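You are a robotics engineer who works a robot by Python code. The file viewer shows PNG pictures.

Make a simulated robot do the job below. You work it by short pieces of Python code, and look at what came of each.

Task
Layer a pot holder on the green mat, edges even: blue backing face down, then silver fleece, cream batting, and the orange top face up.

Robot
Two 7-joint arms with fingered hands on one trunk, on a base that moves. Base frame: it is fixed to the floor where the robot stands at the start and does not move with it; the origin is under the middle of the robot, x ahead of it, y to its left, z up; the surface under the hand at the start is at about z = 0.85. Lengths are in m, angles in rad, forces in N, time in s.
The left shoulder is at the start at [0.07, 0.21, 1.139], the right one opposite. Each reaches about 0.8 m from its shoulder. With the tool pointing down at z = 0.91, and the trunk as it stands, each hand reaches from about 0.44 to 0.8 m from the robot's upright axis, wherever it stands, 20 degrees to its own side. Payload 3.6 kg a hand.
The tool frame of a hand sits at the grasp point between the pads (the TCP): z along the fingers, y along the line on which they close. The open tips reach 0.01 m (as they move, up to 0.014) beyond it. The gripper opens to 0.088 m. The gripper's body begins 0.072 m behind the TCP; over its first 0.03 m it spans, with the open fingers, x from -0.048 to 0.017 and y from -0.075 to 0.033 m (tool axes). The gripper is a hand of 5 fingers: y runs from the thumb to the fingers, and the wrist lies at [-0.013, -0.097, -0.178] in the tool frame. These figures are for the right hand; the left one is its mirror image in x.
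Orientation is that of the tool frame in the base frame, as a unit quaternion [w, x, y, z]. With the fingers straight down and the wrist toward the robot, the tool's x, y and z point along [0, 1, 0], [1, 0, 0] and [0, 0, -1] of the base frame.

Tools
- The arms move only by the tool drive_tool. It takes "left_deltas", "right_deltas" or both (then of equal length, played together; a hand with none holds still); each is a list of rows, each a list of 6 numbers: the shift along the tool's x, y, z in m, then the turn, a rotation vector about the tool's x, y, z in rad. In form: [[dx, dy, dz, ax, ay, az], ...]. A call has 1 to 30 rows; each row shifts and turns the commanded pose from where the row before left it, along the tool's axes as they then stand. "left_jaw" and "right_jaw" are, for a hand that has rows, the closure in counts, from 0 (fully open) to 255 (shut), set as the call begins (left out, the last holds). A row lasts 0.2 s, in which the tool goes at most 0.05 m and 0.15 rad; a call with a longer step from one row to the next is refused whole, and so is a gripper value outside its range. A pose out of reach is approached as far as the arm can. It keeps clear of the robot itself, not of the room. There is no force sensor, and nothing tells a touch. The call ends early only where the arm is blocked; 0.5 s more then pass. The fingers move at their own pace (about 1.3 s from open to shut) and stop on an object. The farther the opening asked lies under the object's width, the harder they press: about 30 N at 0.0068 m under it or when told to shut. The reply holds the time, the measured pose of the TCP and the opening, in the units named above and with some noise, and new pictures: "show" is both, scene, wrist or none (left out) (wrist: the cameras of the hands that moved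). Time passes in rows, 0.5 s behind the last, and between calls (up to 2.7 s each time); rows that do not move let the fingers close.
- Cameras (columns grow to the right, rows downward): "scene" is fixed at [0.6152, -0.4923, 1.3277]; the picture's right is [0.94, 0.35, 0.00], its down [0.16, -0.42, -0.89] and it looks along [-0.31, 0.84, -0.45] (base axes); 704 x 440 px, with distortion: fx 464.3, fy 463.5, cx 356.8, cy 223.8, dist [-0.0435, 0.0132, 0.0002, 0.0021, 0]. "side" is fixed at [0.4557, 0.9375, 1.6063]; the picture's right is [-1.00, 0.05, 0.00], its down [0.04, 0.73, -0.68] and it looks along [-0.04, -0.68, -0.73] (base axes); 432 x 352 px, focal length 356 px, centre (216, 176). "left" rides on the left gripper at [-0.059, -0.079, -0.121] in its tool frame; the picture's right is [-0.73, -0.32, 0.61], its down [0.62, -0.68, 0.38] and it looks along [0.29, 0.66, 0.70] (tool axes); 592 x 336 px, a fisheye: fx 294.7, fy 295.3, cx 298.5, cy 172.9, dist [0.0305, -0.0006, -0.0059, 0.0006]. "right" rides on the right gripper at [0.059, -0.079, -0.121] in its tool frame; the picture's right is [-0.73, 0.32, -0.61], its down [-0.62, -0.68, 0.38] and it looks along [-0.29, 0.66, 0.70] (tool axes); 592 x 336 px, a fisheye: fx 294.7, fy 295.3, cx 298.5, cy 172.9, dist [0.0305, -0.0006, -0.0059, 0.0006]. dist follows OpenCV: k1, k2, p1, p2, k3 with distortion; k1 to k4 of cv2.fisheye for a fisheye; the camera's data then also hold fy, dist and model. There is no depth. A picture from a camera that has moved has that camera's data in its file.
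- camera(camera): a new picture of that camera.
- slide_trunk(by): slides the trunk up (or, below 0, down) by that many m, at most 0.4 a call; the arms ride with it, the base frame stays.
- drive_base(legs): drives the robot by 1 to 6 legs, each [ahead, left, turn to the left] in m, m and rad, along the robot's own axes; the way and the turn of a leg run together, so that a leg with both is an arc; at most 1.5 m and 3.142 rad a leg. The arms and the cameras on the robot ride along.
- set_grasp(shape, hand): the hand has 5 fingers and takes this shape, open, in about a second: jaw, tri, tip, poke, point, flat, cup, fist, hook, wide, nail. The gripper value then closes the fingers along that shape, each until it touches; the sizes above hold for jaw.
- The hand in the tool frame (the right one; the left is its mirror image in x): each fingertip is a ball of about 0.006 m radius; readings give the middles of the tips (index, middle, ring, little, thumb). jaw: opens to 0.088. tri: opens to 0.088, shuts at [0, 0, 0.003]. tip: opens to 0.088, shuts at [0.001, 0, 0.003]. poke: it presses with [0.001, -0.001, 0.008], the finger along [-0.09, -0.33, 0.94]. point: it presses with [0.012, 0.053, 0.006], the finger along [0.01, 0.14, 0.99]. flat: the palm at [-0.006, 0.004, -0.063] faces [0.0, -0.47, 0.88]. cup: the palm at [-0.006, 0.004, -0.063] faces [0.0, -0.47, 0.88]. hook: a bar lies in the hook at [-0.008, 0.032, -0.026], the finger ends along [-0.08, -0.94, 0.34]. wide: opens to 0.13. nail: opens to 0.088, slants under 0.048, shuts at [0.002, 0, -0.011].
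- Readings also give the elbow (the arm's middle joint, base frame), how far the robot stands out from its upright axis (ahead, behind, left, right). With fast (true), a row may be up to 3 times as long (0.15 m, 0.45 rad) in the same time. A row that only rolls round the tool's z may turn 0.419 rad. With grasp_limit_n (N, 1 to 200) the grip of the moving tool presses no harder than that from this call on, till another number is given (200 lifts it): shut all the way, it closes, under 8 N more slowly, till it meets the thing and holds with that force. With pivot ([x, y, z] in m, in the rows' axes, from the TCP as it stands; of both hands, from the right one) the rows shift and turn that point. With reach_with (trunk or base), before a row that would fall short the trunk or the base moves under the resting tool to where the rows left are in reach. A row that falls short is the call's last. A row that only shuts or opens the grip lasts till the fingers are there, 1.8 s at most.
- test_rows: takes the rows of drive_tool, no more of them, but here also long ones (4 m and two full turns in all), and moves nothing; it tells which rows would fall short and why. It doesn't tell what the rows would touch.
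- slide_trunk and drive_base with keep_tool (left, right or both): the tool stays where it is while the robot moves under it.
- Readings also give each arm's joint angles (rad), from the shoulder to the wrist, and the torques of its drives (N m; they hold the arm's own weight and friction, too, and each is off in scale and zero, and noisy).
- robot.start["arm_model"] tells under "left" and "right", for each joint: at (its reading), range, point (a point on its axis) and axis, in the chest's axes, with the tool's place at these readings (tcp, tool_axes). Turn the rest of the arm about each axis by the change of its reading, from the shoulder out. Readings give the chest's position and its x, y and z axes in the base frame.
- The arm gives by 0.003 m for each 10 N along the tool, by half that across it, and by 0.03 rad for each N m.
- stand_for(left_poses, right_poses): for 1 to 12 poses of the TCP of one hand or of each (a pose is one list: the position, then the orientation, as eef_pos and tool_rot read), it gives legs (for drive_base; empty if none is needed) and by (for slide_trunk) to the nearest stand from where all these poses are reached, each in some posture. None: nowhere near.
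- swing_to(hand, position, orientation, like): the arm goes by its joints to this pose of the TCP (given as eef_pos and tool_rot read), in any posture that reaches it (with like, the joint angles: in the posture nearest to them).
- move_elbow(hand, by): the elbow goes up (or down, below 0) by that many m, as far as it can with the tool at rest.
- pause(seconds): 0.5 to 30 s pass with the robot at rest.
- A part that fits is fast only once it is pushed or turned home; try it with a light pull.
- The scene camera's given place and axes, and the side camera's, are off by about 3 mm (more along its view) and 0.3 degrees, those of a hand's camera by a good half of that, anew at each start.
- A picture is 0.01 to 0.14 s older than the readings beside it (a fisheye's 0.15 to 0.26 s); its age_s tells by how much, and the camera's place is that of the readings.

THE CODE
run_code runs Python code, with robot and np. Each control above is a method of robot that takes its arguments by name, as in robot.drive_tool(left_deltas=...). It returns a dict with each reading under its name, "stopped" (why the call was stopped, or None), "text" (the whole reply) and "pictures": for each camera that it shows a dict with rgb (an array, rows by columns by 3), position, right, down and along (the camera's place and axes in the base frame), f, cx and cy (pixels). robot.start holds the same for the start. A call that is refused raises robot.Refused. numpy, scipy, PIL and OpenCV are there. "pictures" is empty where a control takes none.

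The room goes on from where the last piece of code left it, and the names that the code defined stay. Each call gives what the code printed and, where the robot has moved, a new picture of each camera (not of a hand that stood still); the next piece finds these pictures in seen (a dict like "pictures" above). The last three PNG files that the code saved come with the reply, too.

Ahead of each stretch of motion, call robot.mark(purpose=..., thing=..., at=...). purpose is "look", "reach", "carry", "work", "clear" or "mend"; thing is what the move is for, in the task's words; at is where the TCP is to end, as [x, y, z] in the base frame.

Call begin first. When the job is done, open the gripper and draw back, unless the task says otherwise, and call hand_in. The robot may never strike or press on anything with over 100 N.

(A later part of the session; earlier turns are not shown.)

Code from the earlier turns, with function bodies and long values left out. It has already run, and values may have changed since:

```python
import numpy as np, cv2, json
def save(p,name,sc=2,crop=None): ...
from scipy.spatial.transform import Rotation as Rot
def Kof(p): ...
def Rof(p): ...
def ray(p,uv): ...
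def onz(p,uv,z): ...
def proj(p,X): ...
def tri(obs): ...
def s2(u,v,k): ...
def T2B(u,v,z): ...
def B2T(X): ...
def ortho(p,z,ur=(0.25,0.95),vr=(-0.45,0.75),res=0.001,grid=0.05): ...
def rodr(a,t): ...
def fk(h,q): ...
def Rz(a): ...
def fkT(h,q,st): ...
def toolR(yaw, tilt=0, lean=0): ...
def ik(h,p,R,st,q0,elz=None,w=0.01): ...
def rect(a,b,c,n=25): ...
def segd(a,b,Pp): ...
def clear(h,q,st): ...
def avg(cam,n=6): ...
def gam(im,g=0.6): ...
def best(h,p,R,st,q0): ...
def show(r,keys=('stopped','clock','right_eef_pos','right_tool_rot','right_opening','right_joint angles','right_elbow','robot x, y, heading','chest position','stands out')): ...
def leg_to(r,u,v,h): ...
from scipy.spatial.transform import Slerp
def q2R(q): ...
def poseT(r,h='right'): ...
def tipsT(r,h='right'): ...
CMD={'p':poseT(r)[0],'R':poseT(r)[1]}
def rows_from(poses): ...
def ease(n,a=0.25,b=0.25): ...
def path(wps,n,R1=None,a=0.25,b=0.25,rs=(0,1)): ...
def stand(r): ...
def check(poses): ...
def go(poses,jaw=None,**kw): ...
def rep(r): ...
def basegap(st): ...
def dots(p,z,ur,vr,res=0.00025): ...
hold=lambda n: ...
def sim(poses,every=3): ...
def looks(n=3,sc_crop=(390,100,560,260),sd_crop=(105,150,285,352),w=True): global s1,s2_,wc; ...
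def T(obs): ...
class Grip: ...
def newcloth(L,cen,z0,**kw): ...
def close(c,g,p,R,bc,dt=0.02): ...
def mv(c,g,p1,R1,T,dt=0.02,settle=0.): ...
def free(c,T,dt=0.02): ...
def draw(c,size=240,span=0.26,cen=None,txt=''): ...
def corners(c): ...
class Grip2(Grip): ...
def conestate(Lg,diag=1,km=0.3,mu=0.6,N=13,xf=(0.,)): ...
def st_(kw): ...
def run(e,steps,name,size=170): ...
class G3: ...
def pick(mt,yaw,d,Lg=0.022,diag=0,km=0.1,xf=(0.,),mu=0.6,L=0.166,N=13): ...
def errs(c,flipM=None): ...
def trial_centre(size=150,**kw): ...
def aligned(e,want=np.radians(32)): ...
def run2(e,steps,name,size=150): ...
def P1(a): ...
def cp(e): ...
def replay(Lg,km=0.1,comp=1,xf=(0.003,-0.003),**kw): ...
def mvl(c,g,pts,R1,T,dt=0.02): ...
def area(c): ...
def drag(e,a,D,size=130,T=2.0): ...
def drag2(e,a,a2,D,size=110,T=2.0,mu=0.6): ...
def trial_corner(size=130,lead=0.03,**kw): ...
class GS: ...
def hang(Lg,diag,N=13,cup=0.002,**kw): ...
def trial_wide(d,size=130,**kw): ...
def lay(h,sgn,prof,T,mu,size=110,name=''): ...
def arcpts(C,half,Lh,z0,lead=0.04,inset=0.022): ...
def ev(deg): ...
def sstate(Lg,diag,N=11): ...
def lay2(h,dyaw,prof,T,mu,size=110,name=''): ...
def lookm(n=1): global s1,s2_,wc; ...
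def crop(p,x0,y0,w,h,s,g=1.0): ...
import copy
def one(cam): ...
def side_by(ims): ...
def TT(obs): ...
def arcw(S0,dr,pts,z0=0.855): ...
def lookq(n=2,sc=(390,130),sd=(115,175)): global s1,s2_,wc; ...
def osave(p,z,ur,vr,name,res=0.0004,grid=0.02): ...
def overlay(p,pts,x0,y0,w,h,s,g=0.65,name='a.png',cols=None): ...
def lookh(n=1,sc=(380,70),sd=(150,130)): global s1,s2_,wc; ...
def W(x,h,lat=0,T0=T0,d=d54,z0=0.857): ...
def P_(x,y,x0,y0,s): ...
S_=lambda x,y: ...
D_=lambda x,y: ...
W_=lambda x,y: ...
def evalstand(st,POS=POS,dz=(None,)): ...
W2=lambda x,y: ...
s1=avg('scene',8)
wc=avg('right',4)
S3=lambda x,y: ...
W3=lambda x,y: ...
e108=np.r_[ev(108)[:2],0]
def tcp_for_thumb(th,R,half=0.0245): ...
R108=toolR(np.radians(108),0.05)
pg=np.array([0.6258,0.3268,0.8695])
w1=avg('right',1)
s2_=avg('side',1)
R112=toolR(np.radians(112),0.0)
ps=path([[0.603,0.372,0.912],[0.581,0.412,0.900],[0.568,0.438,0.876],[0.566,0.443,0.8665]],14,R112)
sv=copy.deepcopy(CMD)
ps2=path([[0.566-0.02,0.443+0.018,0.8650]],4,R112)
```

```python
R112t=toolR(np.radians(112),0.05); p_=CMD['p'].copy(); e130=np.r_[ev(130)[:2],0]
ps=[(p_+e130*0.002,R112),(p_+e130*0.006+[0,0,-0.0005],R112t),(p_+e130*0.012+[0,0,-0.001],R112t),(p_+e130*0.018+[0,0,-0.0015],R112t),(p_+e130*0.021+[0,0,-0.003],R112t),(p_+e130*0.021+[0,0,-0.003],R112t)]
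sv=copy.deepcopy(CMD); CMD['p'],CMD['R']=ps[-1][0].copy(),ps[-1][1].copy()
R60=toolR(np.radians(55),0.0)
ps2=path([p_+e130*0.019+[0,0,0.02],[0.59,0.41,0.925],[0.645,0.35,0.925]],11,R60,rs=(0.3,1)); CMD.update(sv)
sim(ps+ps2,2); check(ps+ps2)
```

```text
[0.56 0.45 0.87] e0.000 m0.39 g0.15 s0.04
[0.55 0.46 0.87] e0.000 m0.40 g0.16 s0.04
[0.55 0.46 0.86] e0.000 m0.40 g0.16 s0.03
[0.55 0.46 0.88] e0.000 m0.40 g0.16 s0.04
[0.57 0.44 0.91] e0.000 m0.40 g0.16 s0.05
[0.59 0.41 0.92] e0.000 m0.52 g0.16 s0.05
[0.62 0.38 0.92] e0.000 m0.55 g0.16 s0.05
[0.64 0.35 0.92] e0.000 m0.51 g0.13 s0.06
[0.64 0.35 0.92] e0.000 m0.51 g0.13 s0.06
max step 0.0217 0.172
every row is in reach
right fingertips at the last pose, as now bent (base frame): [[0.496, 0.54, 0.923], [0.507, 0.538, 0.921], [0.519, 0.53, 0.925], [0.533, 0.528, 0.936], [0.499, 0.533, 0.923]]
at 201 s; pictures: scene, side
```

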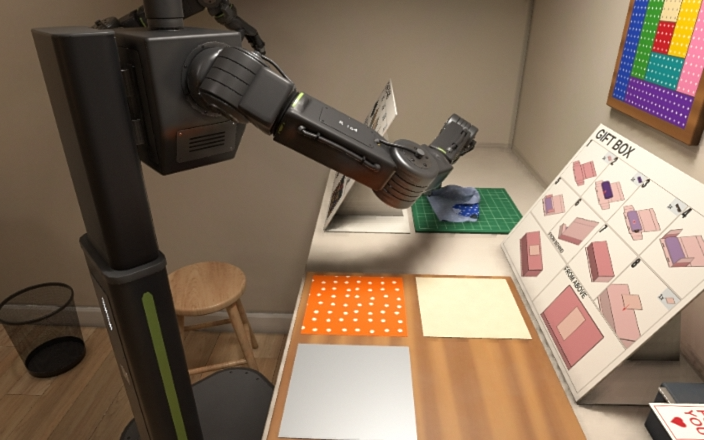

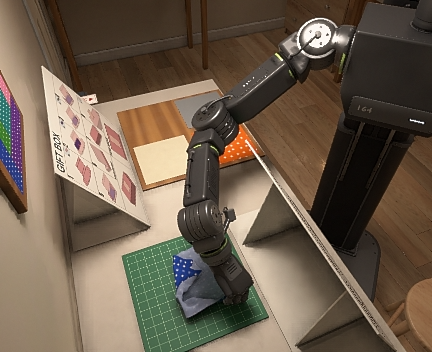

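```python
sv=copy.deepcopy(CMD); CMD['p'],CMD['R']=ps[-1][0].copy(),ps[-1][1].copy()
R95=toolR(np.radians(95),0.0)
ps2=path([p_+e130*0.019+[0,0,0.02],[0.595,0.42,0.925],[0.655,0.365,0.925]],10,R95,rs=(0.3,1)); CMD.update(sv)
robot.mark(purpose="mend",thing="blue backing",at=T2B(0.655,0.365,0.925).round(3).tolist())
r=go(ps+ps2,jaw=205)
lookq(3,sc=(390,130),sd=(115,200)); crop(wc,100,80,280,256,4,0.6).save('c.png')
```

```text
t 204.8 stopped None pT [0.6544 0.3654 0.9264] err [-0.0006  0.0004  0.0014] rot err [ 0.004  0.003 -0.002] open 0.0193
   q [ 0.88   0.895 -0.728  1.309  1.518 -1.204 -0.731] tq [15.35, 4.64, 6.62, 1.33, 0.34, 0.19, 0.07] elbow [0.489 0.04  1.08 ] chest z 1.1943 {'gift': 0.105, 'st2': 0.097}
    ["right joints allow a turn about the tool's z of: [1.396, -0.524]"]
at 205 s; pictures: scene, right, side, a.png, b.png, c.png
```

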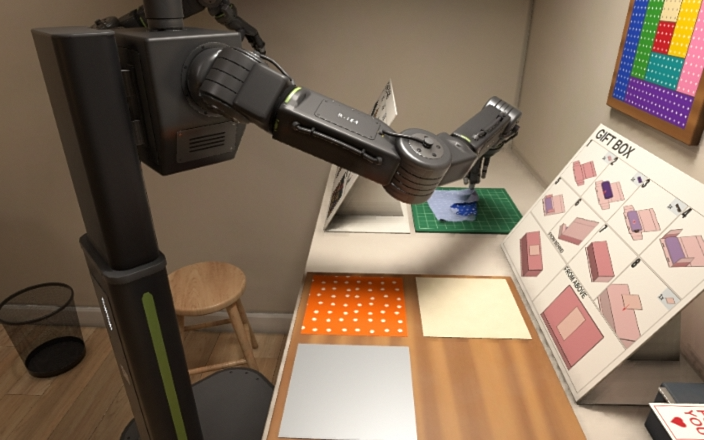

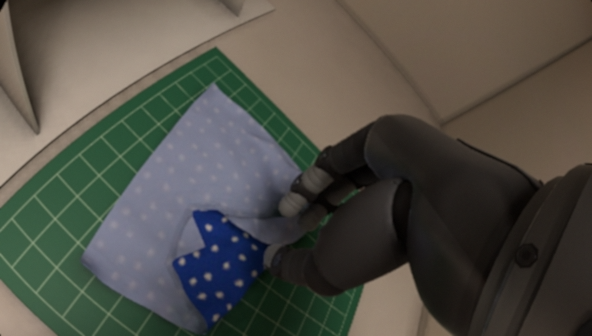

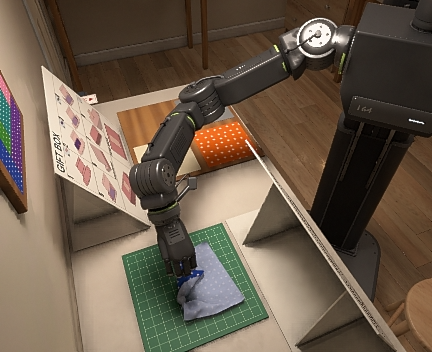

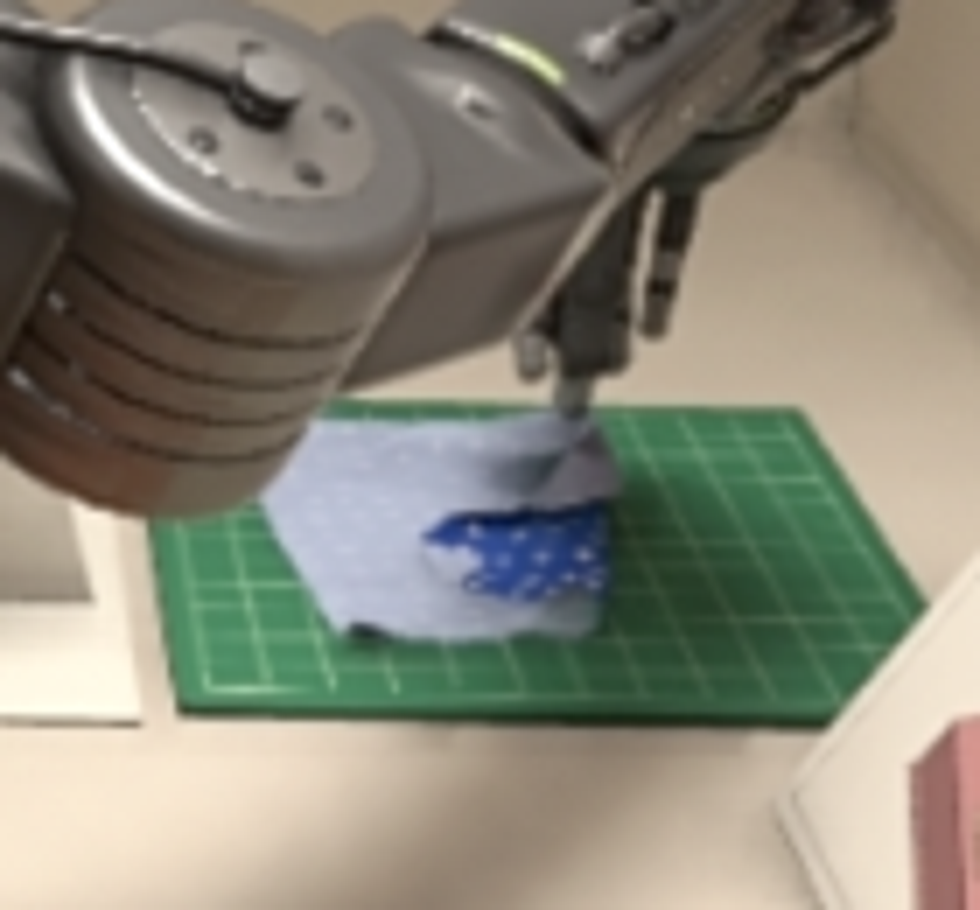

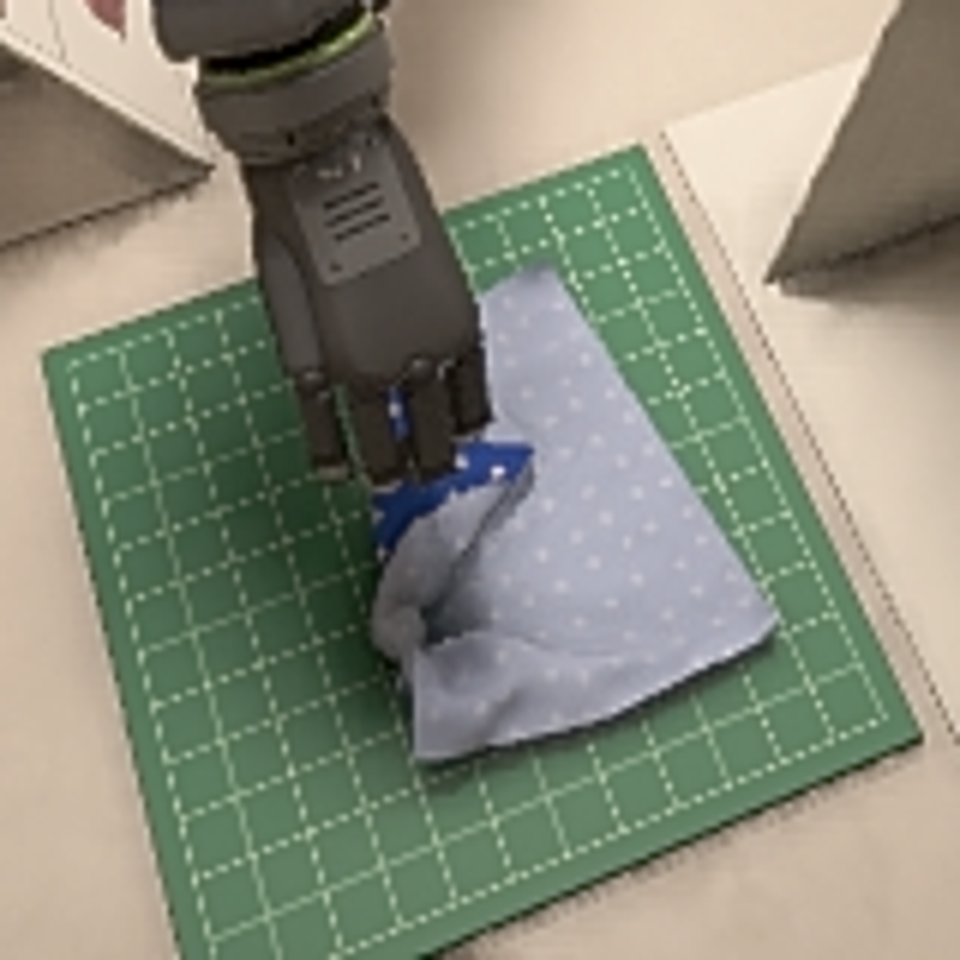

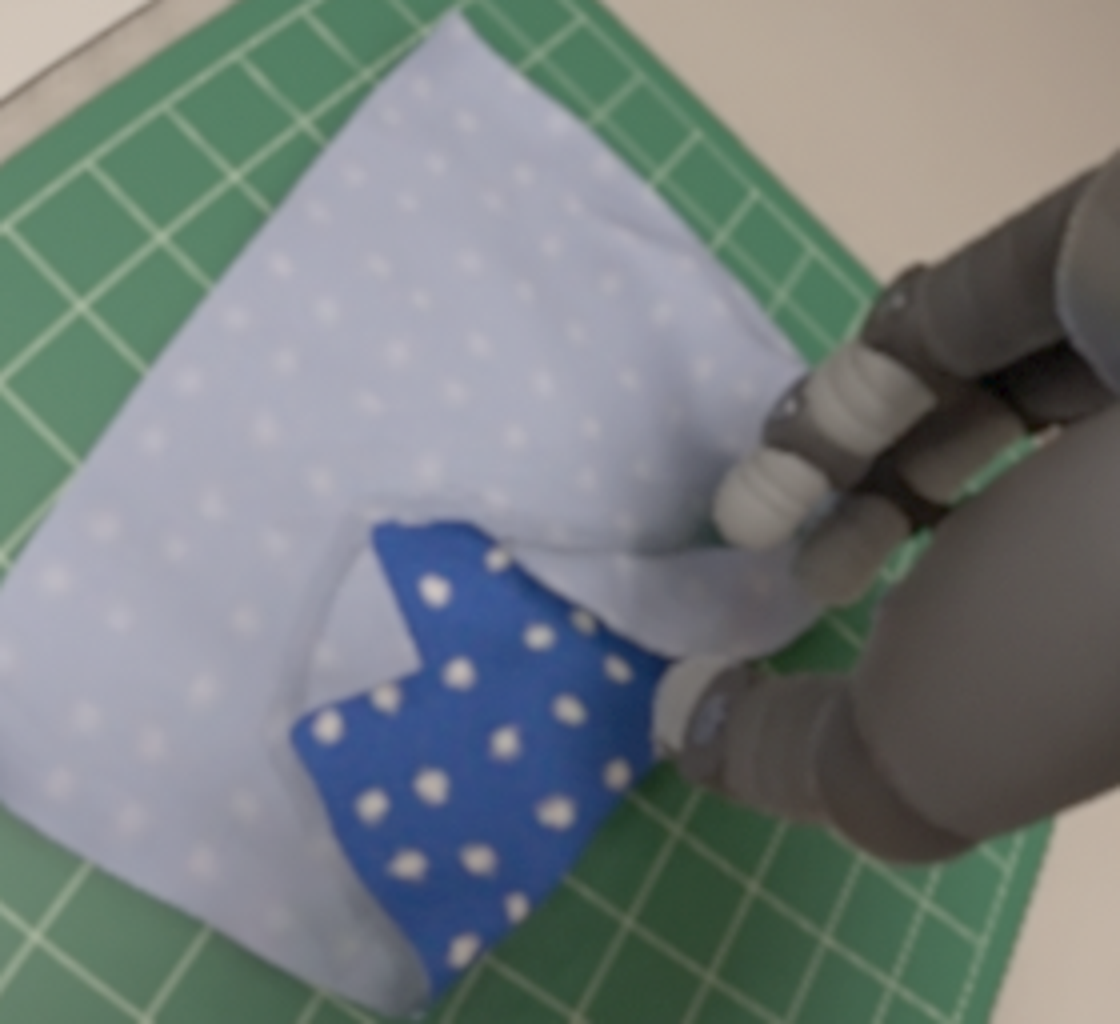

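```python
W4=lambda x,y:(wc,P_(x,y,100,80,4)); S4=lambda x,y:(s1,P_(x,y,390,130,7)); D4=lambda x,y:(s2_,P_(x,y,115,200,6))
print('tipC',T([W4(420,665),S4(472,548)]))
print('fold2 end a',T([W4(375,528),S4(422,540),D4(533,447)]))
print('fold2 end b',T([W4(292,735),S4(463,585)]))
print('fold1 end',T([W4(430,1005),S4(603,600)]))
print('A',T([W4(455,10),D4(780,628)]))
print('D',T([S4(343,632),D4(548,262)]))
print('B',T([S4(560,410),D4(417,762)]))
osave(wc,0.860,(0.53,0.73),(0.27,0.49),'a.png',0.00025,0.01)
osave(s2_,0.858,(0.51,0.79),(0.25,0.52),'b.png',0.0003,0.02)
crop(s1,435,185,50,40,20,0.85).save('c.png')
```

```text
tipC (array([0.633, 0.351, 0.866]), [0.0019, 0.0019])
fold2 end a (array([0.616, 0.37 , 0.859]), [0.0022, 0.0021, 0.0021])
fold2 end b (array([0.626, 0.33 , 0.862]), [0.0005, 0.0005])
fold1 end (array([0.667, 0.307, 0.868]), [0.0004, 0.0004])
A (array([0.555, 0.47 , 0.858]), [0.0022, 0.0022])
D (array([0.581, 0.298, 0.859]), [0.0, 0.0])
B (array([0.688, 0.472, 0.868]), [0.0052, 0.0052])
at 205 s; pictures: a.png, b.png, c.png
```

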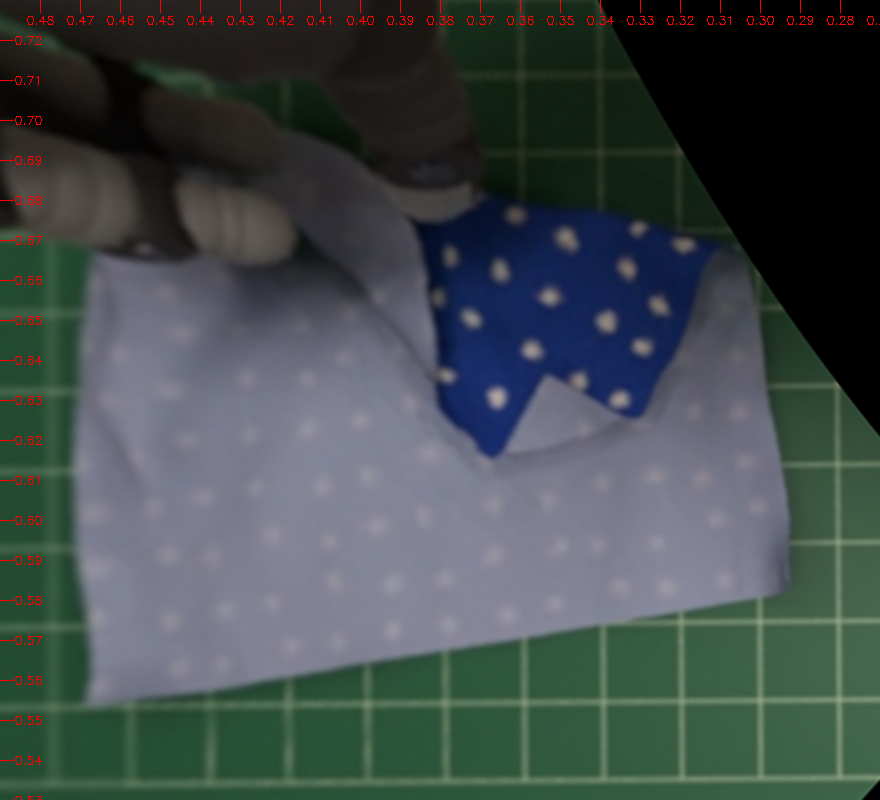

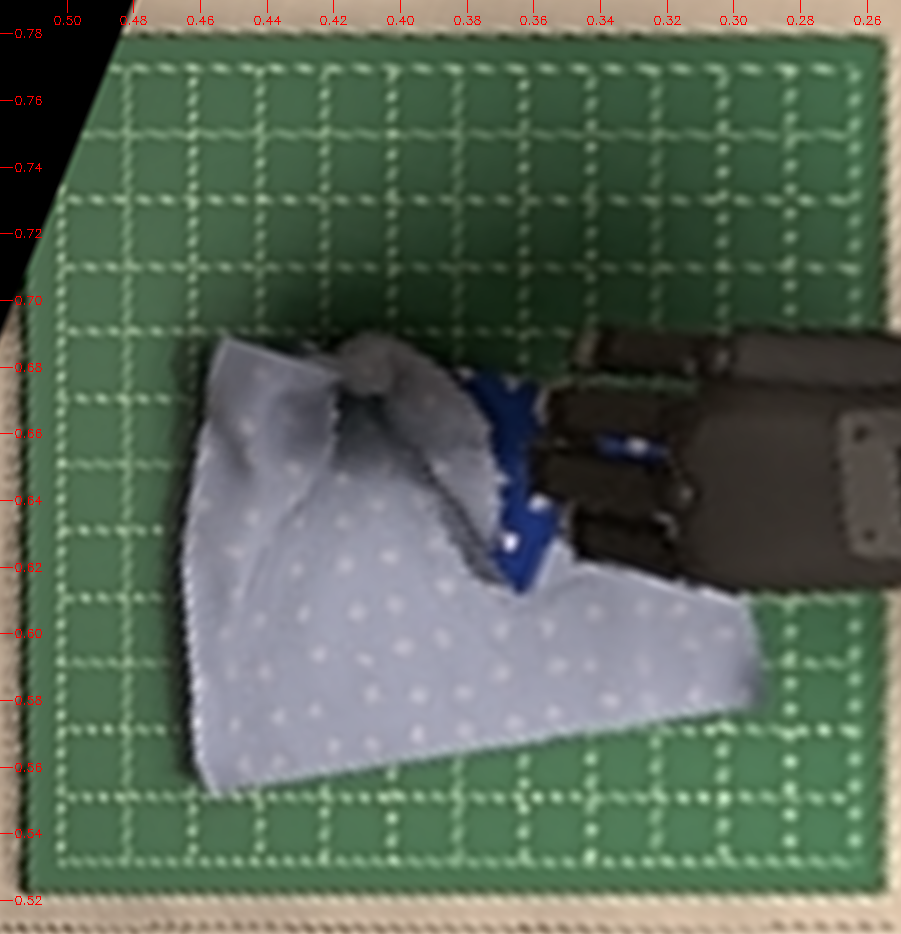

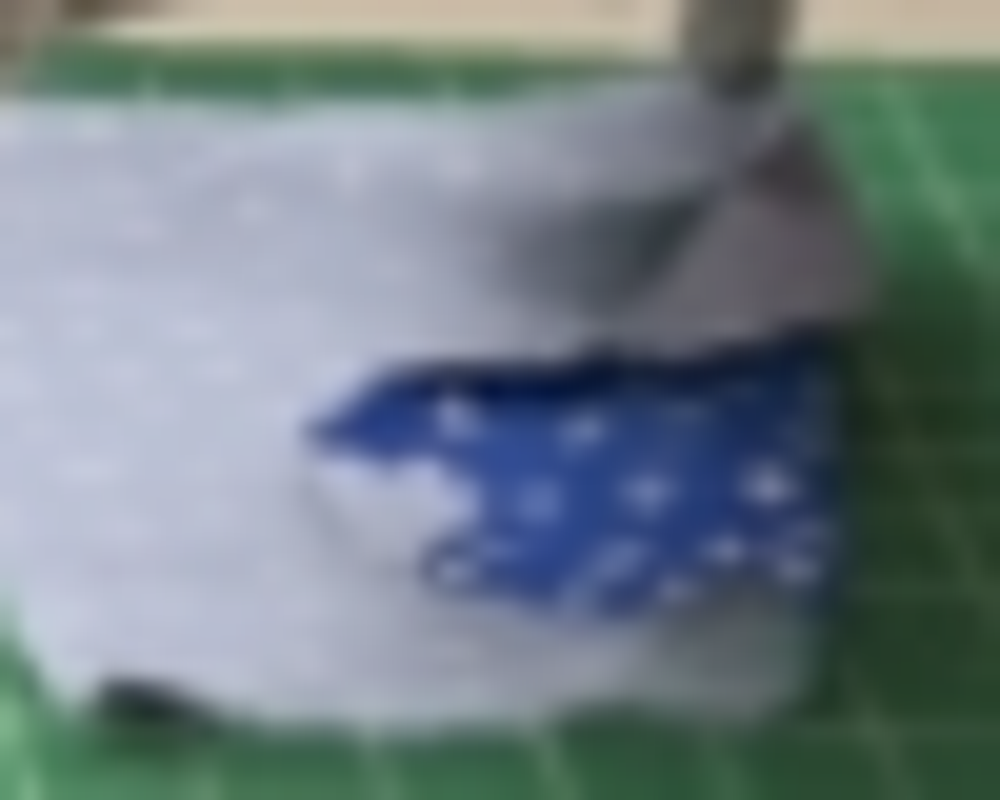

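```python
def tcp_th(th,R,opening=0.034): return np.array(th)-R@np.array([0,-(opening/2+0.0072),0.003])
off=np.array([-0.001,0.0,0.0013])
R72=toolR(np.radians(75),0.17); R55t=toolR(np.radians(55),0.15)
psA=path([tcp_th([0.622,0.349,0.885],R72)-off,tcp_th([0.6275,0.3505,0.870],R72)-off,tcp_th([0.631,0.3515,0.8630],R72)-off],7,R72,rs=(0,0.6))
def thumbpath(pts,n,Ra,Rb,opening=0.034):
    pts=np.array(pts,float); s=np.r_[0,np.cumsum(np.linalg.norm(np.diff(pts,axis=0),axis=1))]; s/=s[-1]
    sl=Slerp([0,1],Rot.from_matrix([Ra,Rb])); out=[]
    for i in range(1,n+1):
        t=i/n; t=0.5*t+0.5*(3*t*t-2*t**3); R=sl(t).as_matrix()
        out.append((tcp_th([np.interp(t,s,pts[:,k]) for k in range(3)],R,opening)-off,R))
    return out
psB=thumbpath([[0.631,0.3515,0.8630],[0.665,0.348,0.8625],[0.69,0.344,0.8612],[0.749,0.33,0.8608]],11,R72,R55t)
sim(psA+psB,2); check(psA+psB)
```

```text
[0.64 0.37 0.92] e0.000 m0.40 g0.11 s0.09
[0.63 0.37 0.89] e0.000 m0.65 g0.12 s0.06
[0.64 0.37 0.87] e0.000 m0.69 g0.11 s0.06
[0.65 0.37 0.87] e0.000 m0.69 g0.10 s0.06
[0.67 0.37 0.87] e0.000 m0.69 g0.09 s0.08
[0.69 0.37 0.87] e0.000 m0.69 g0.07 s0.10
[0.72 0.36 0.87] e0.000 m0.69 g0.06 s0.12
[0.75 0.35 0.87] e0.000 m0.69 g0.04 s0.12
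[0.76 0.35 0.87] e0.000 m0.69 g0.03 s0.12
max step 0.0145 0.123
every row is in reach
right fingertips at the last pose, as now bent (base frame): [[0.61, 0.591, 0.866], [0.623, 0.587, 0.866], [0.636, 0.583, 0.869], [0.649, 0.578, 0.879], [0.606, 0.561, 0.863]]
at 205 s; pictures: scene, side
```

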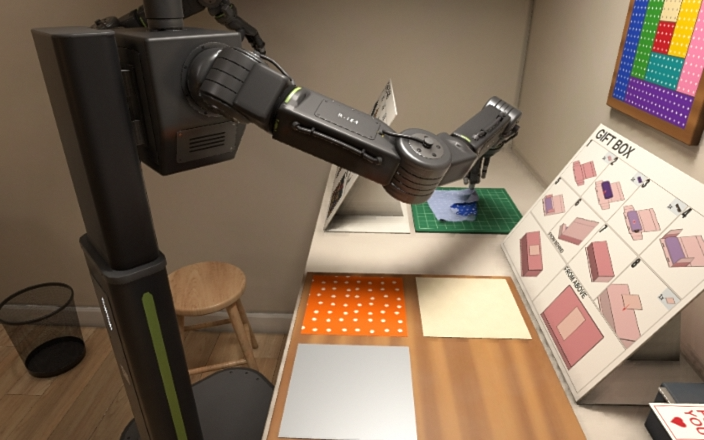

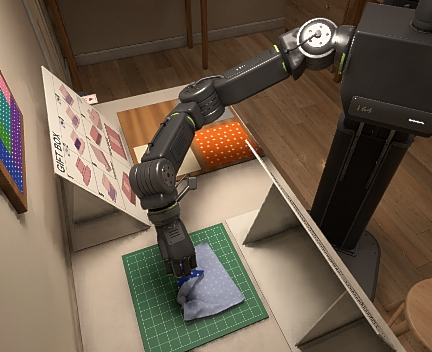

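```python
robot.mark(purpose="mend",thing="blue backing",at=T2B(*psB[-1][0]).round(3).tolist())
r=go(psA,jaw=158); print(np.array(tipsT(r)))
w1=avg('right',1)
crop(w1,170,130,200,206,5,0.6).save('a.png')
```

```text
t 206.6 stopped None pT [0.6359 0.3711 0.8711] err [-0.0021 -0.003   0.0023] rot err [ 0.006 -0.001 -0.002] open 0.0344
   q [ 0.604  0.977 -0.721  1.546  1.285 -0.738 -0.269] tq [11.88, 6.22, 6.73, 1.29, 0.08, 0.41, 0.05] elbow [ 0.466 -0.006  1.053] chest z 1.1968 {'gift': 0.112, 'st2': 0.056}
    ["right joints allow a turn about the tool's z of: [1.222, -1.222]"]
[[0.6375 0.3961 0.8723]
 [0.6497 0.3903 0.8713]
 [0.664  0.3873 0.8744]
 [0.6767 0.3836 0.885 ]
 [0.6298 0.3493 0.8654]]
at 207 s; pictures: scene, right, side, a.png
```

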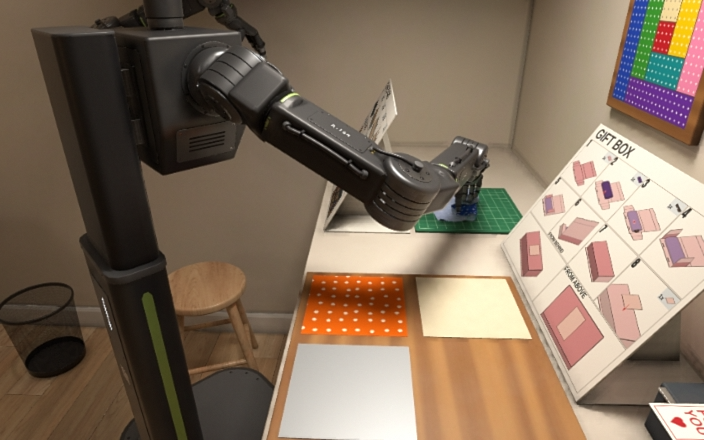

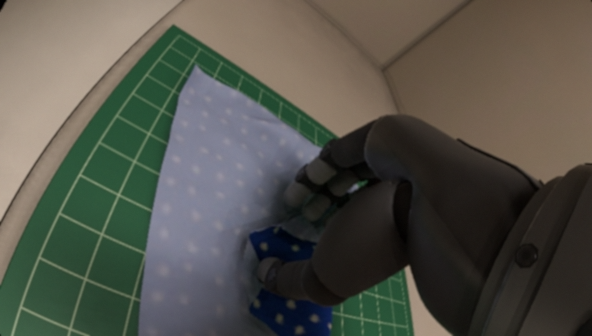

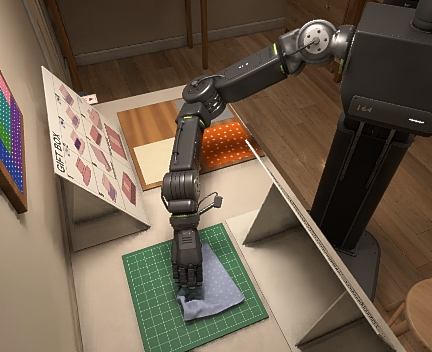

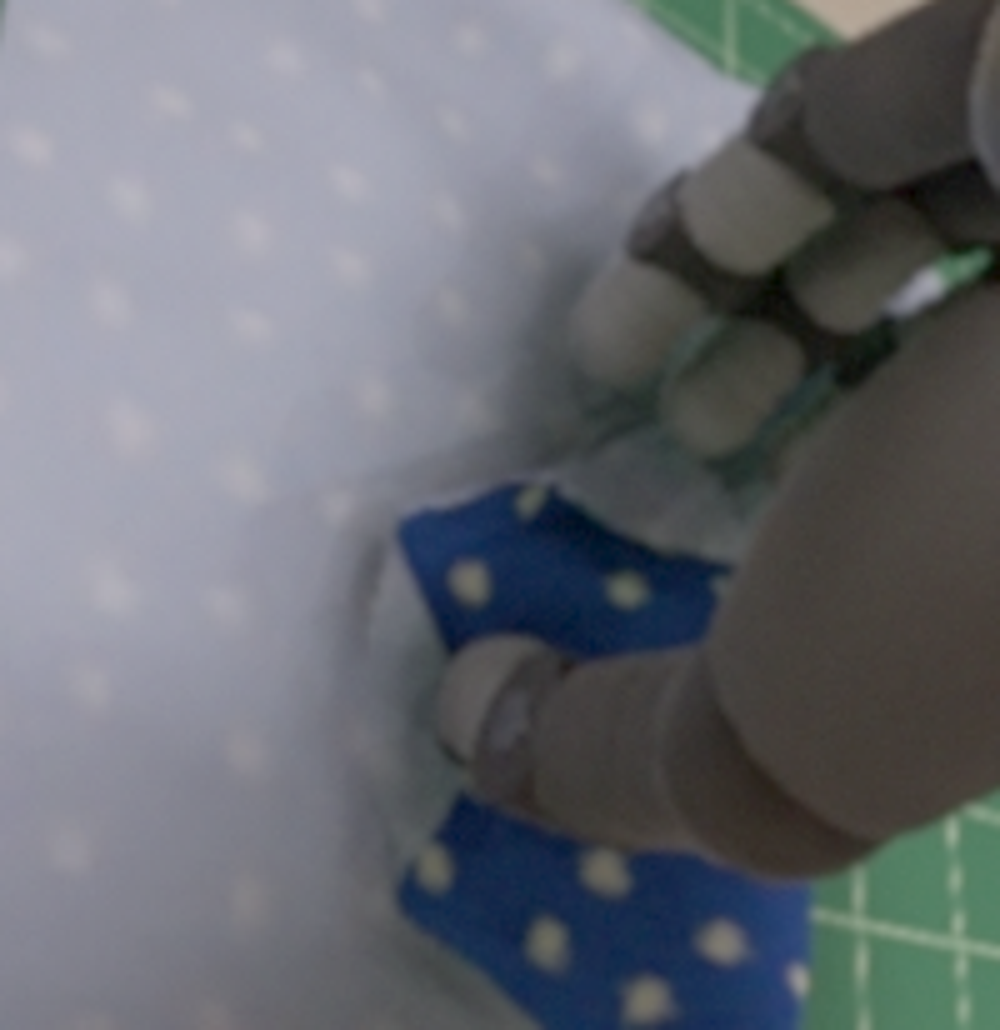

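```python
psB2=[(p+np.array([0,0,-0.0012]),R) for p,R in psB]
r=go([(CMD['p']+np.array([0,0,-0.0012]),CMD['R'].copy())]+psB2[:5]); print(np.array(tipsT(r)))
w1=avg('right',1)
crop(w1,130,110,240,226,4,0.6).save('a.png')
```

```text
t 208.3 stopped None pT [0.6919 0.3663 0.8709] err [-0.0024 -0.0001  0.005 ] rot err [0.007 0.006 0.001] open 0.0339
   q [ 0.684  0.913 -0.709  1.347  1.251 -0.759 -0.243] tq [11.16, 6.27, 4.49, 0.25, -0.44, 0.18, -0.04] elbow [0.474 0.018 1.055] chest z 1.1955 {'gift': 0.079, 'st2': 0.095}
    ["right joints allow a turn about the tool's z of: [1.222, -1.047]"]
[[0.6973 0.3907 0.8719]
 [0.7085 0.3831 0.8708]
 [0.7221 0.378  0.8738]
 [0.7342 0.3724 0.8843]
 [0.6826 0.346  0.8639]]
at 208 s; pictures: scene, right, side, a.png
```

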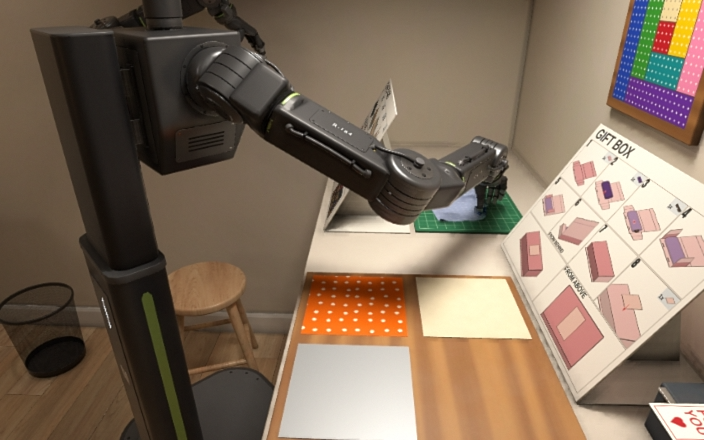

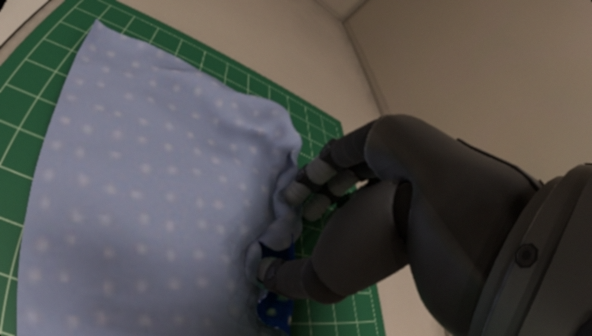

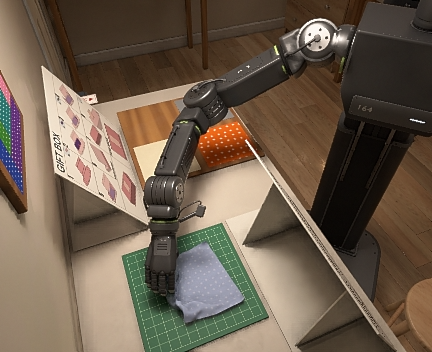

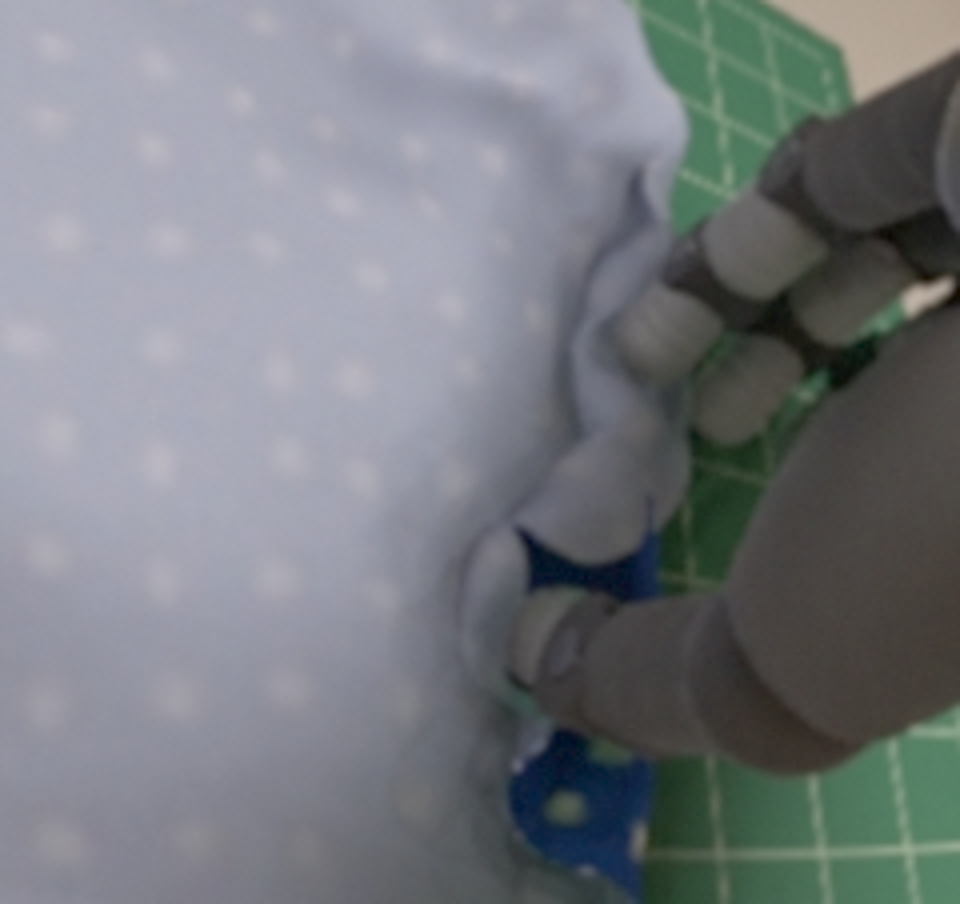

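```python
dz=[0.0014,0.0011,0.0006,0.0002,0,0]
psC=[(CMD['p']+np.array([0,0,0.0015]),CMD['R'].copy())]+[(p+np.array([0,0,d]),R) for (p,R),d in zip(psB2[5:],dz)]
r=go(psC); print(np.array(tipsT(r)))
lookq(1,sc=(400,130),sd=(115,200)); crop(wc,20,20,360,316,3,0.6).save('c.png')
```

```text
t 210.3 stopped None pT [0.7611 0.3505 0.869 ] err [-0.0023  0.0012  0.0041] rot err [0.007 0.004 0.002] open 0.0351
   q [ 0.798  0.827 -0.695  1.061  1.201 -0.757 -0.243] tq [11.35, 6.41, 3.07, -0.29, -0.78, 0.24, -0.17] elbow [0.479 0.053 1.06 ] chest z 1.196 {'gift': 0.039, 'st2': 0.118}
    ["right joints allow a turn about the tool's z of: [1.396, -0.524]"]
[[0.7712 0.3734 0.8697]
 [0.7807 0.3637 0.8687]
 [0.7931 0.3561 0.8717]
 [0.8039 0.3483 0.8822]
 [0.7479 0.3313 0.8634]]
at 211 s; pictures: scene, right, side, a.png, b.png, c.png
```

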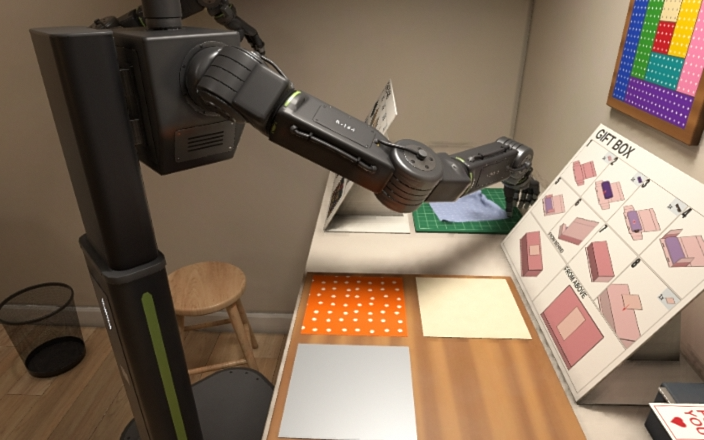

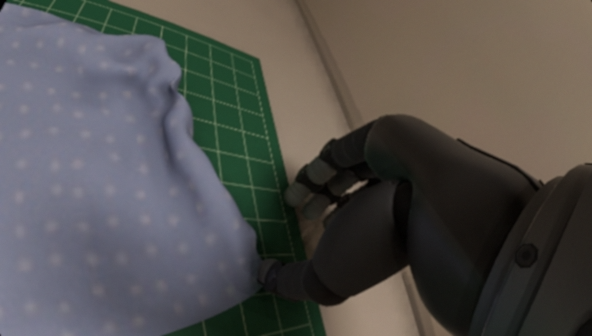

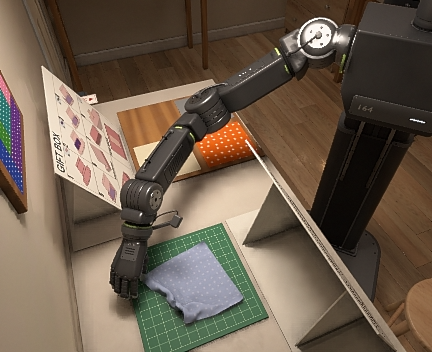

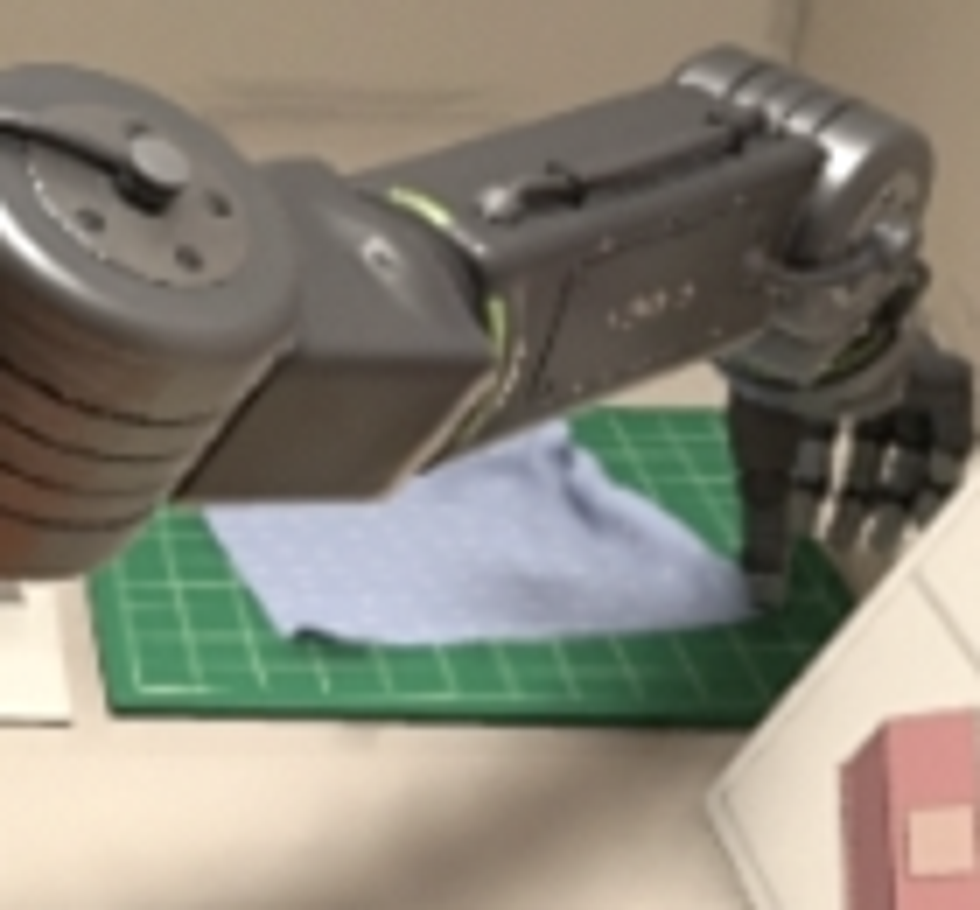

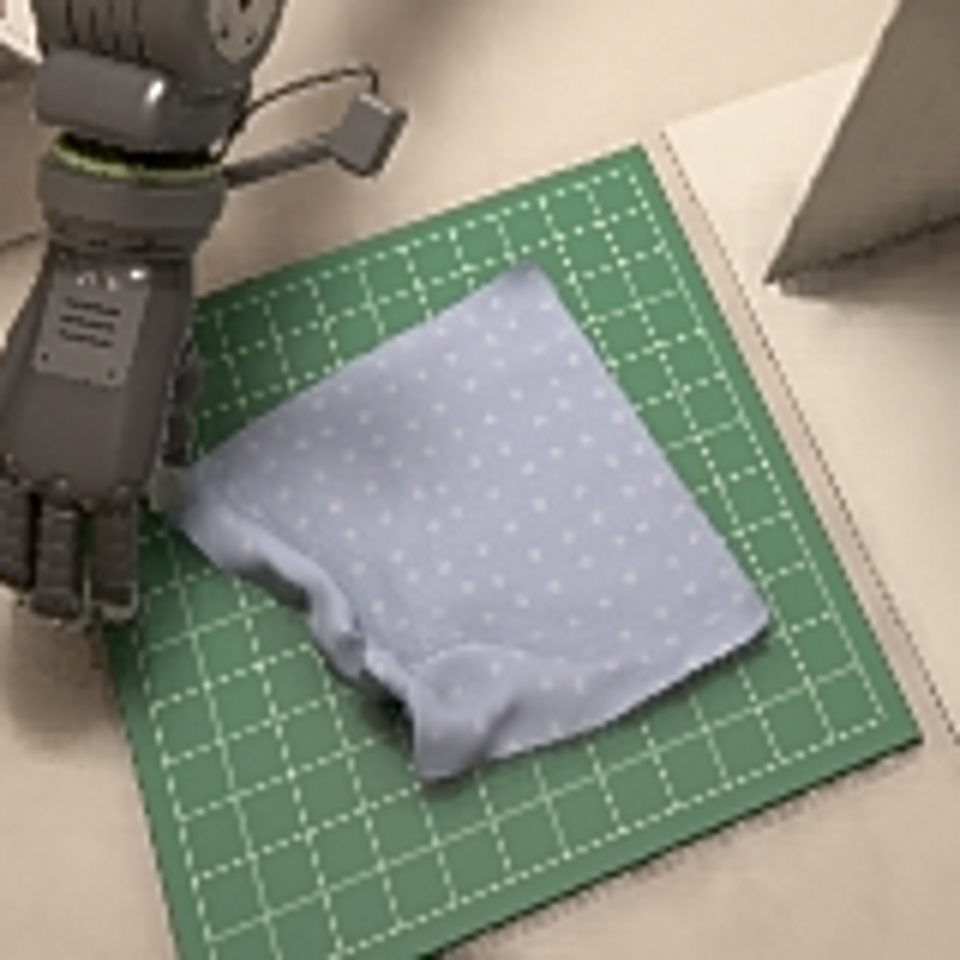

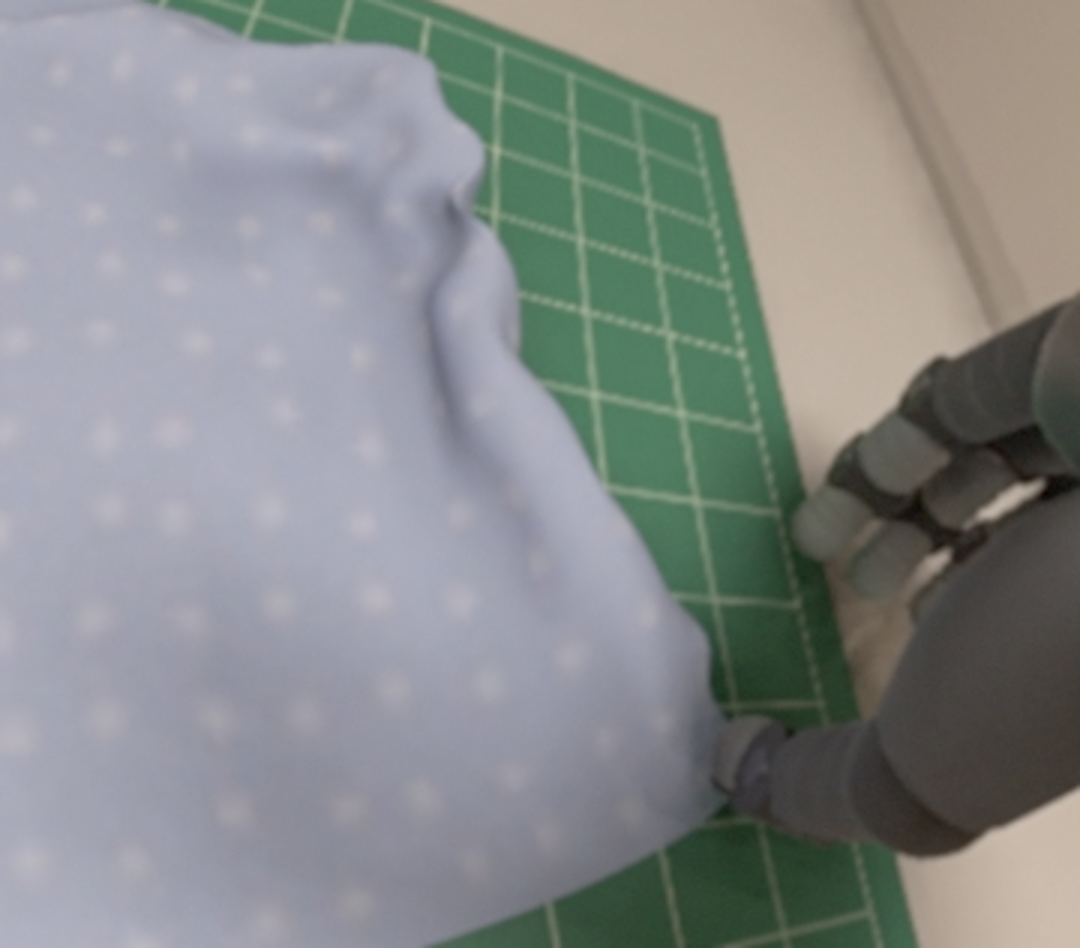

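```python
s2_=avg('side',6); s1=avg('scene',4); wc=avg('right',2)
osave(s2_,0.856,(0.50,0.80),(0.23,0.53),'a.png',0.0003,0.02)
osave(wc,0.856,(0.50,0.80),(0.23,0.53),'b.png',0.0003,0.02)
crop(s1,425,185,95,45,11,0.9).save('c.png')
```

```text
at 211 s; pictures: a.png, b.png, c.png
```

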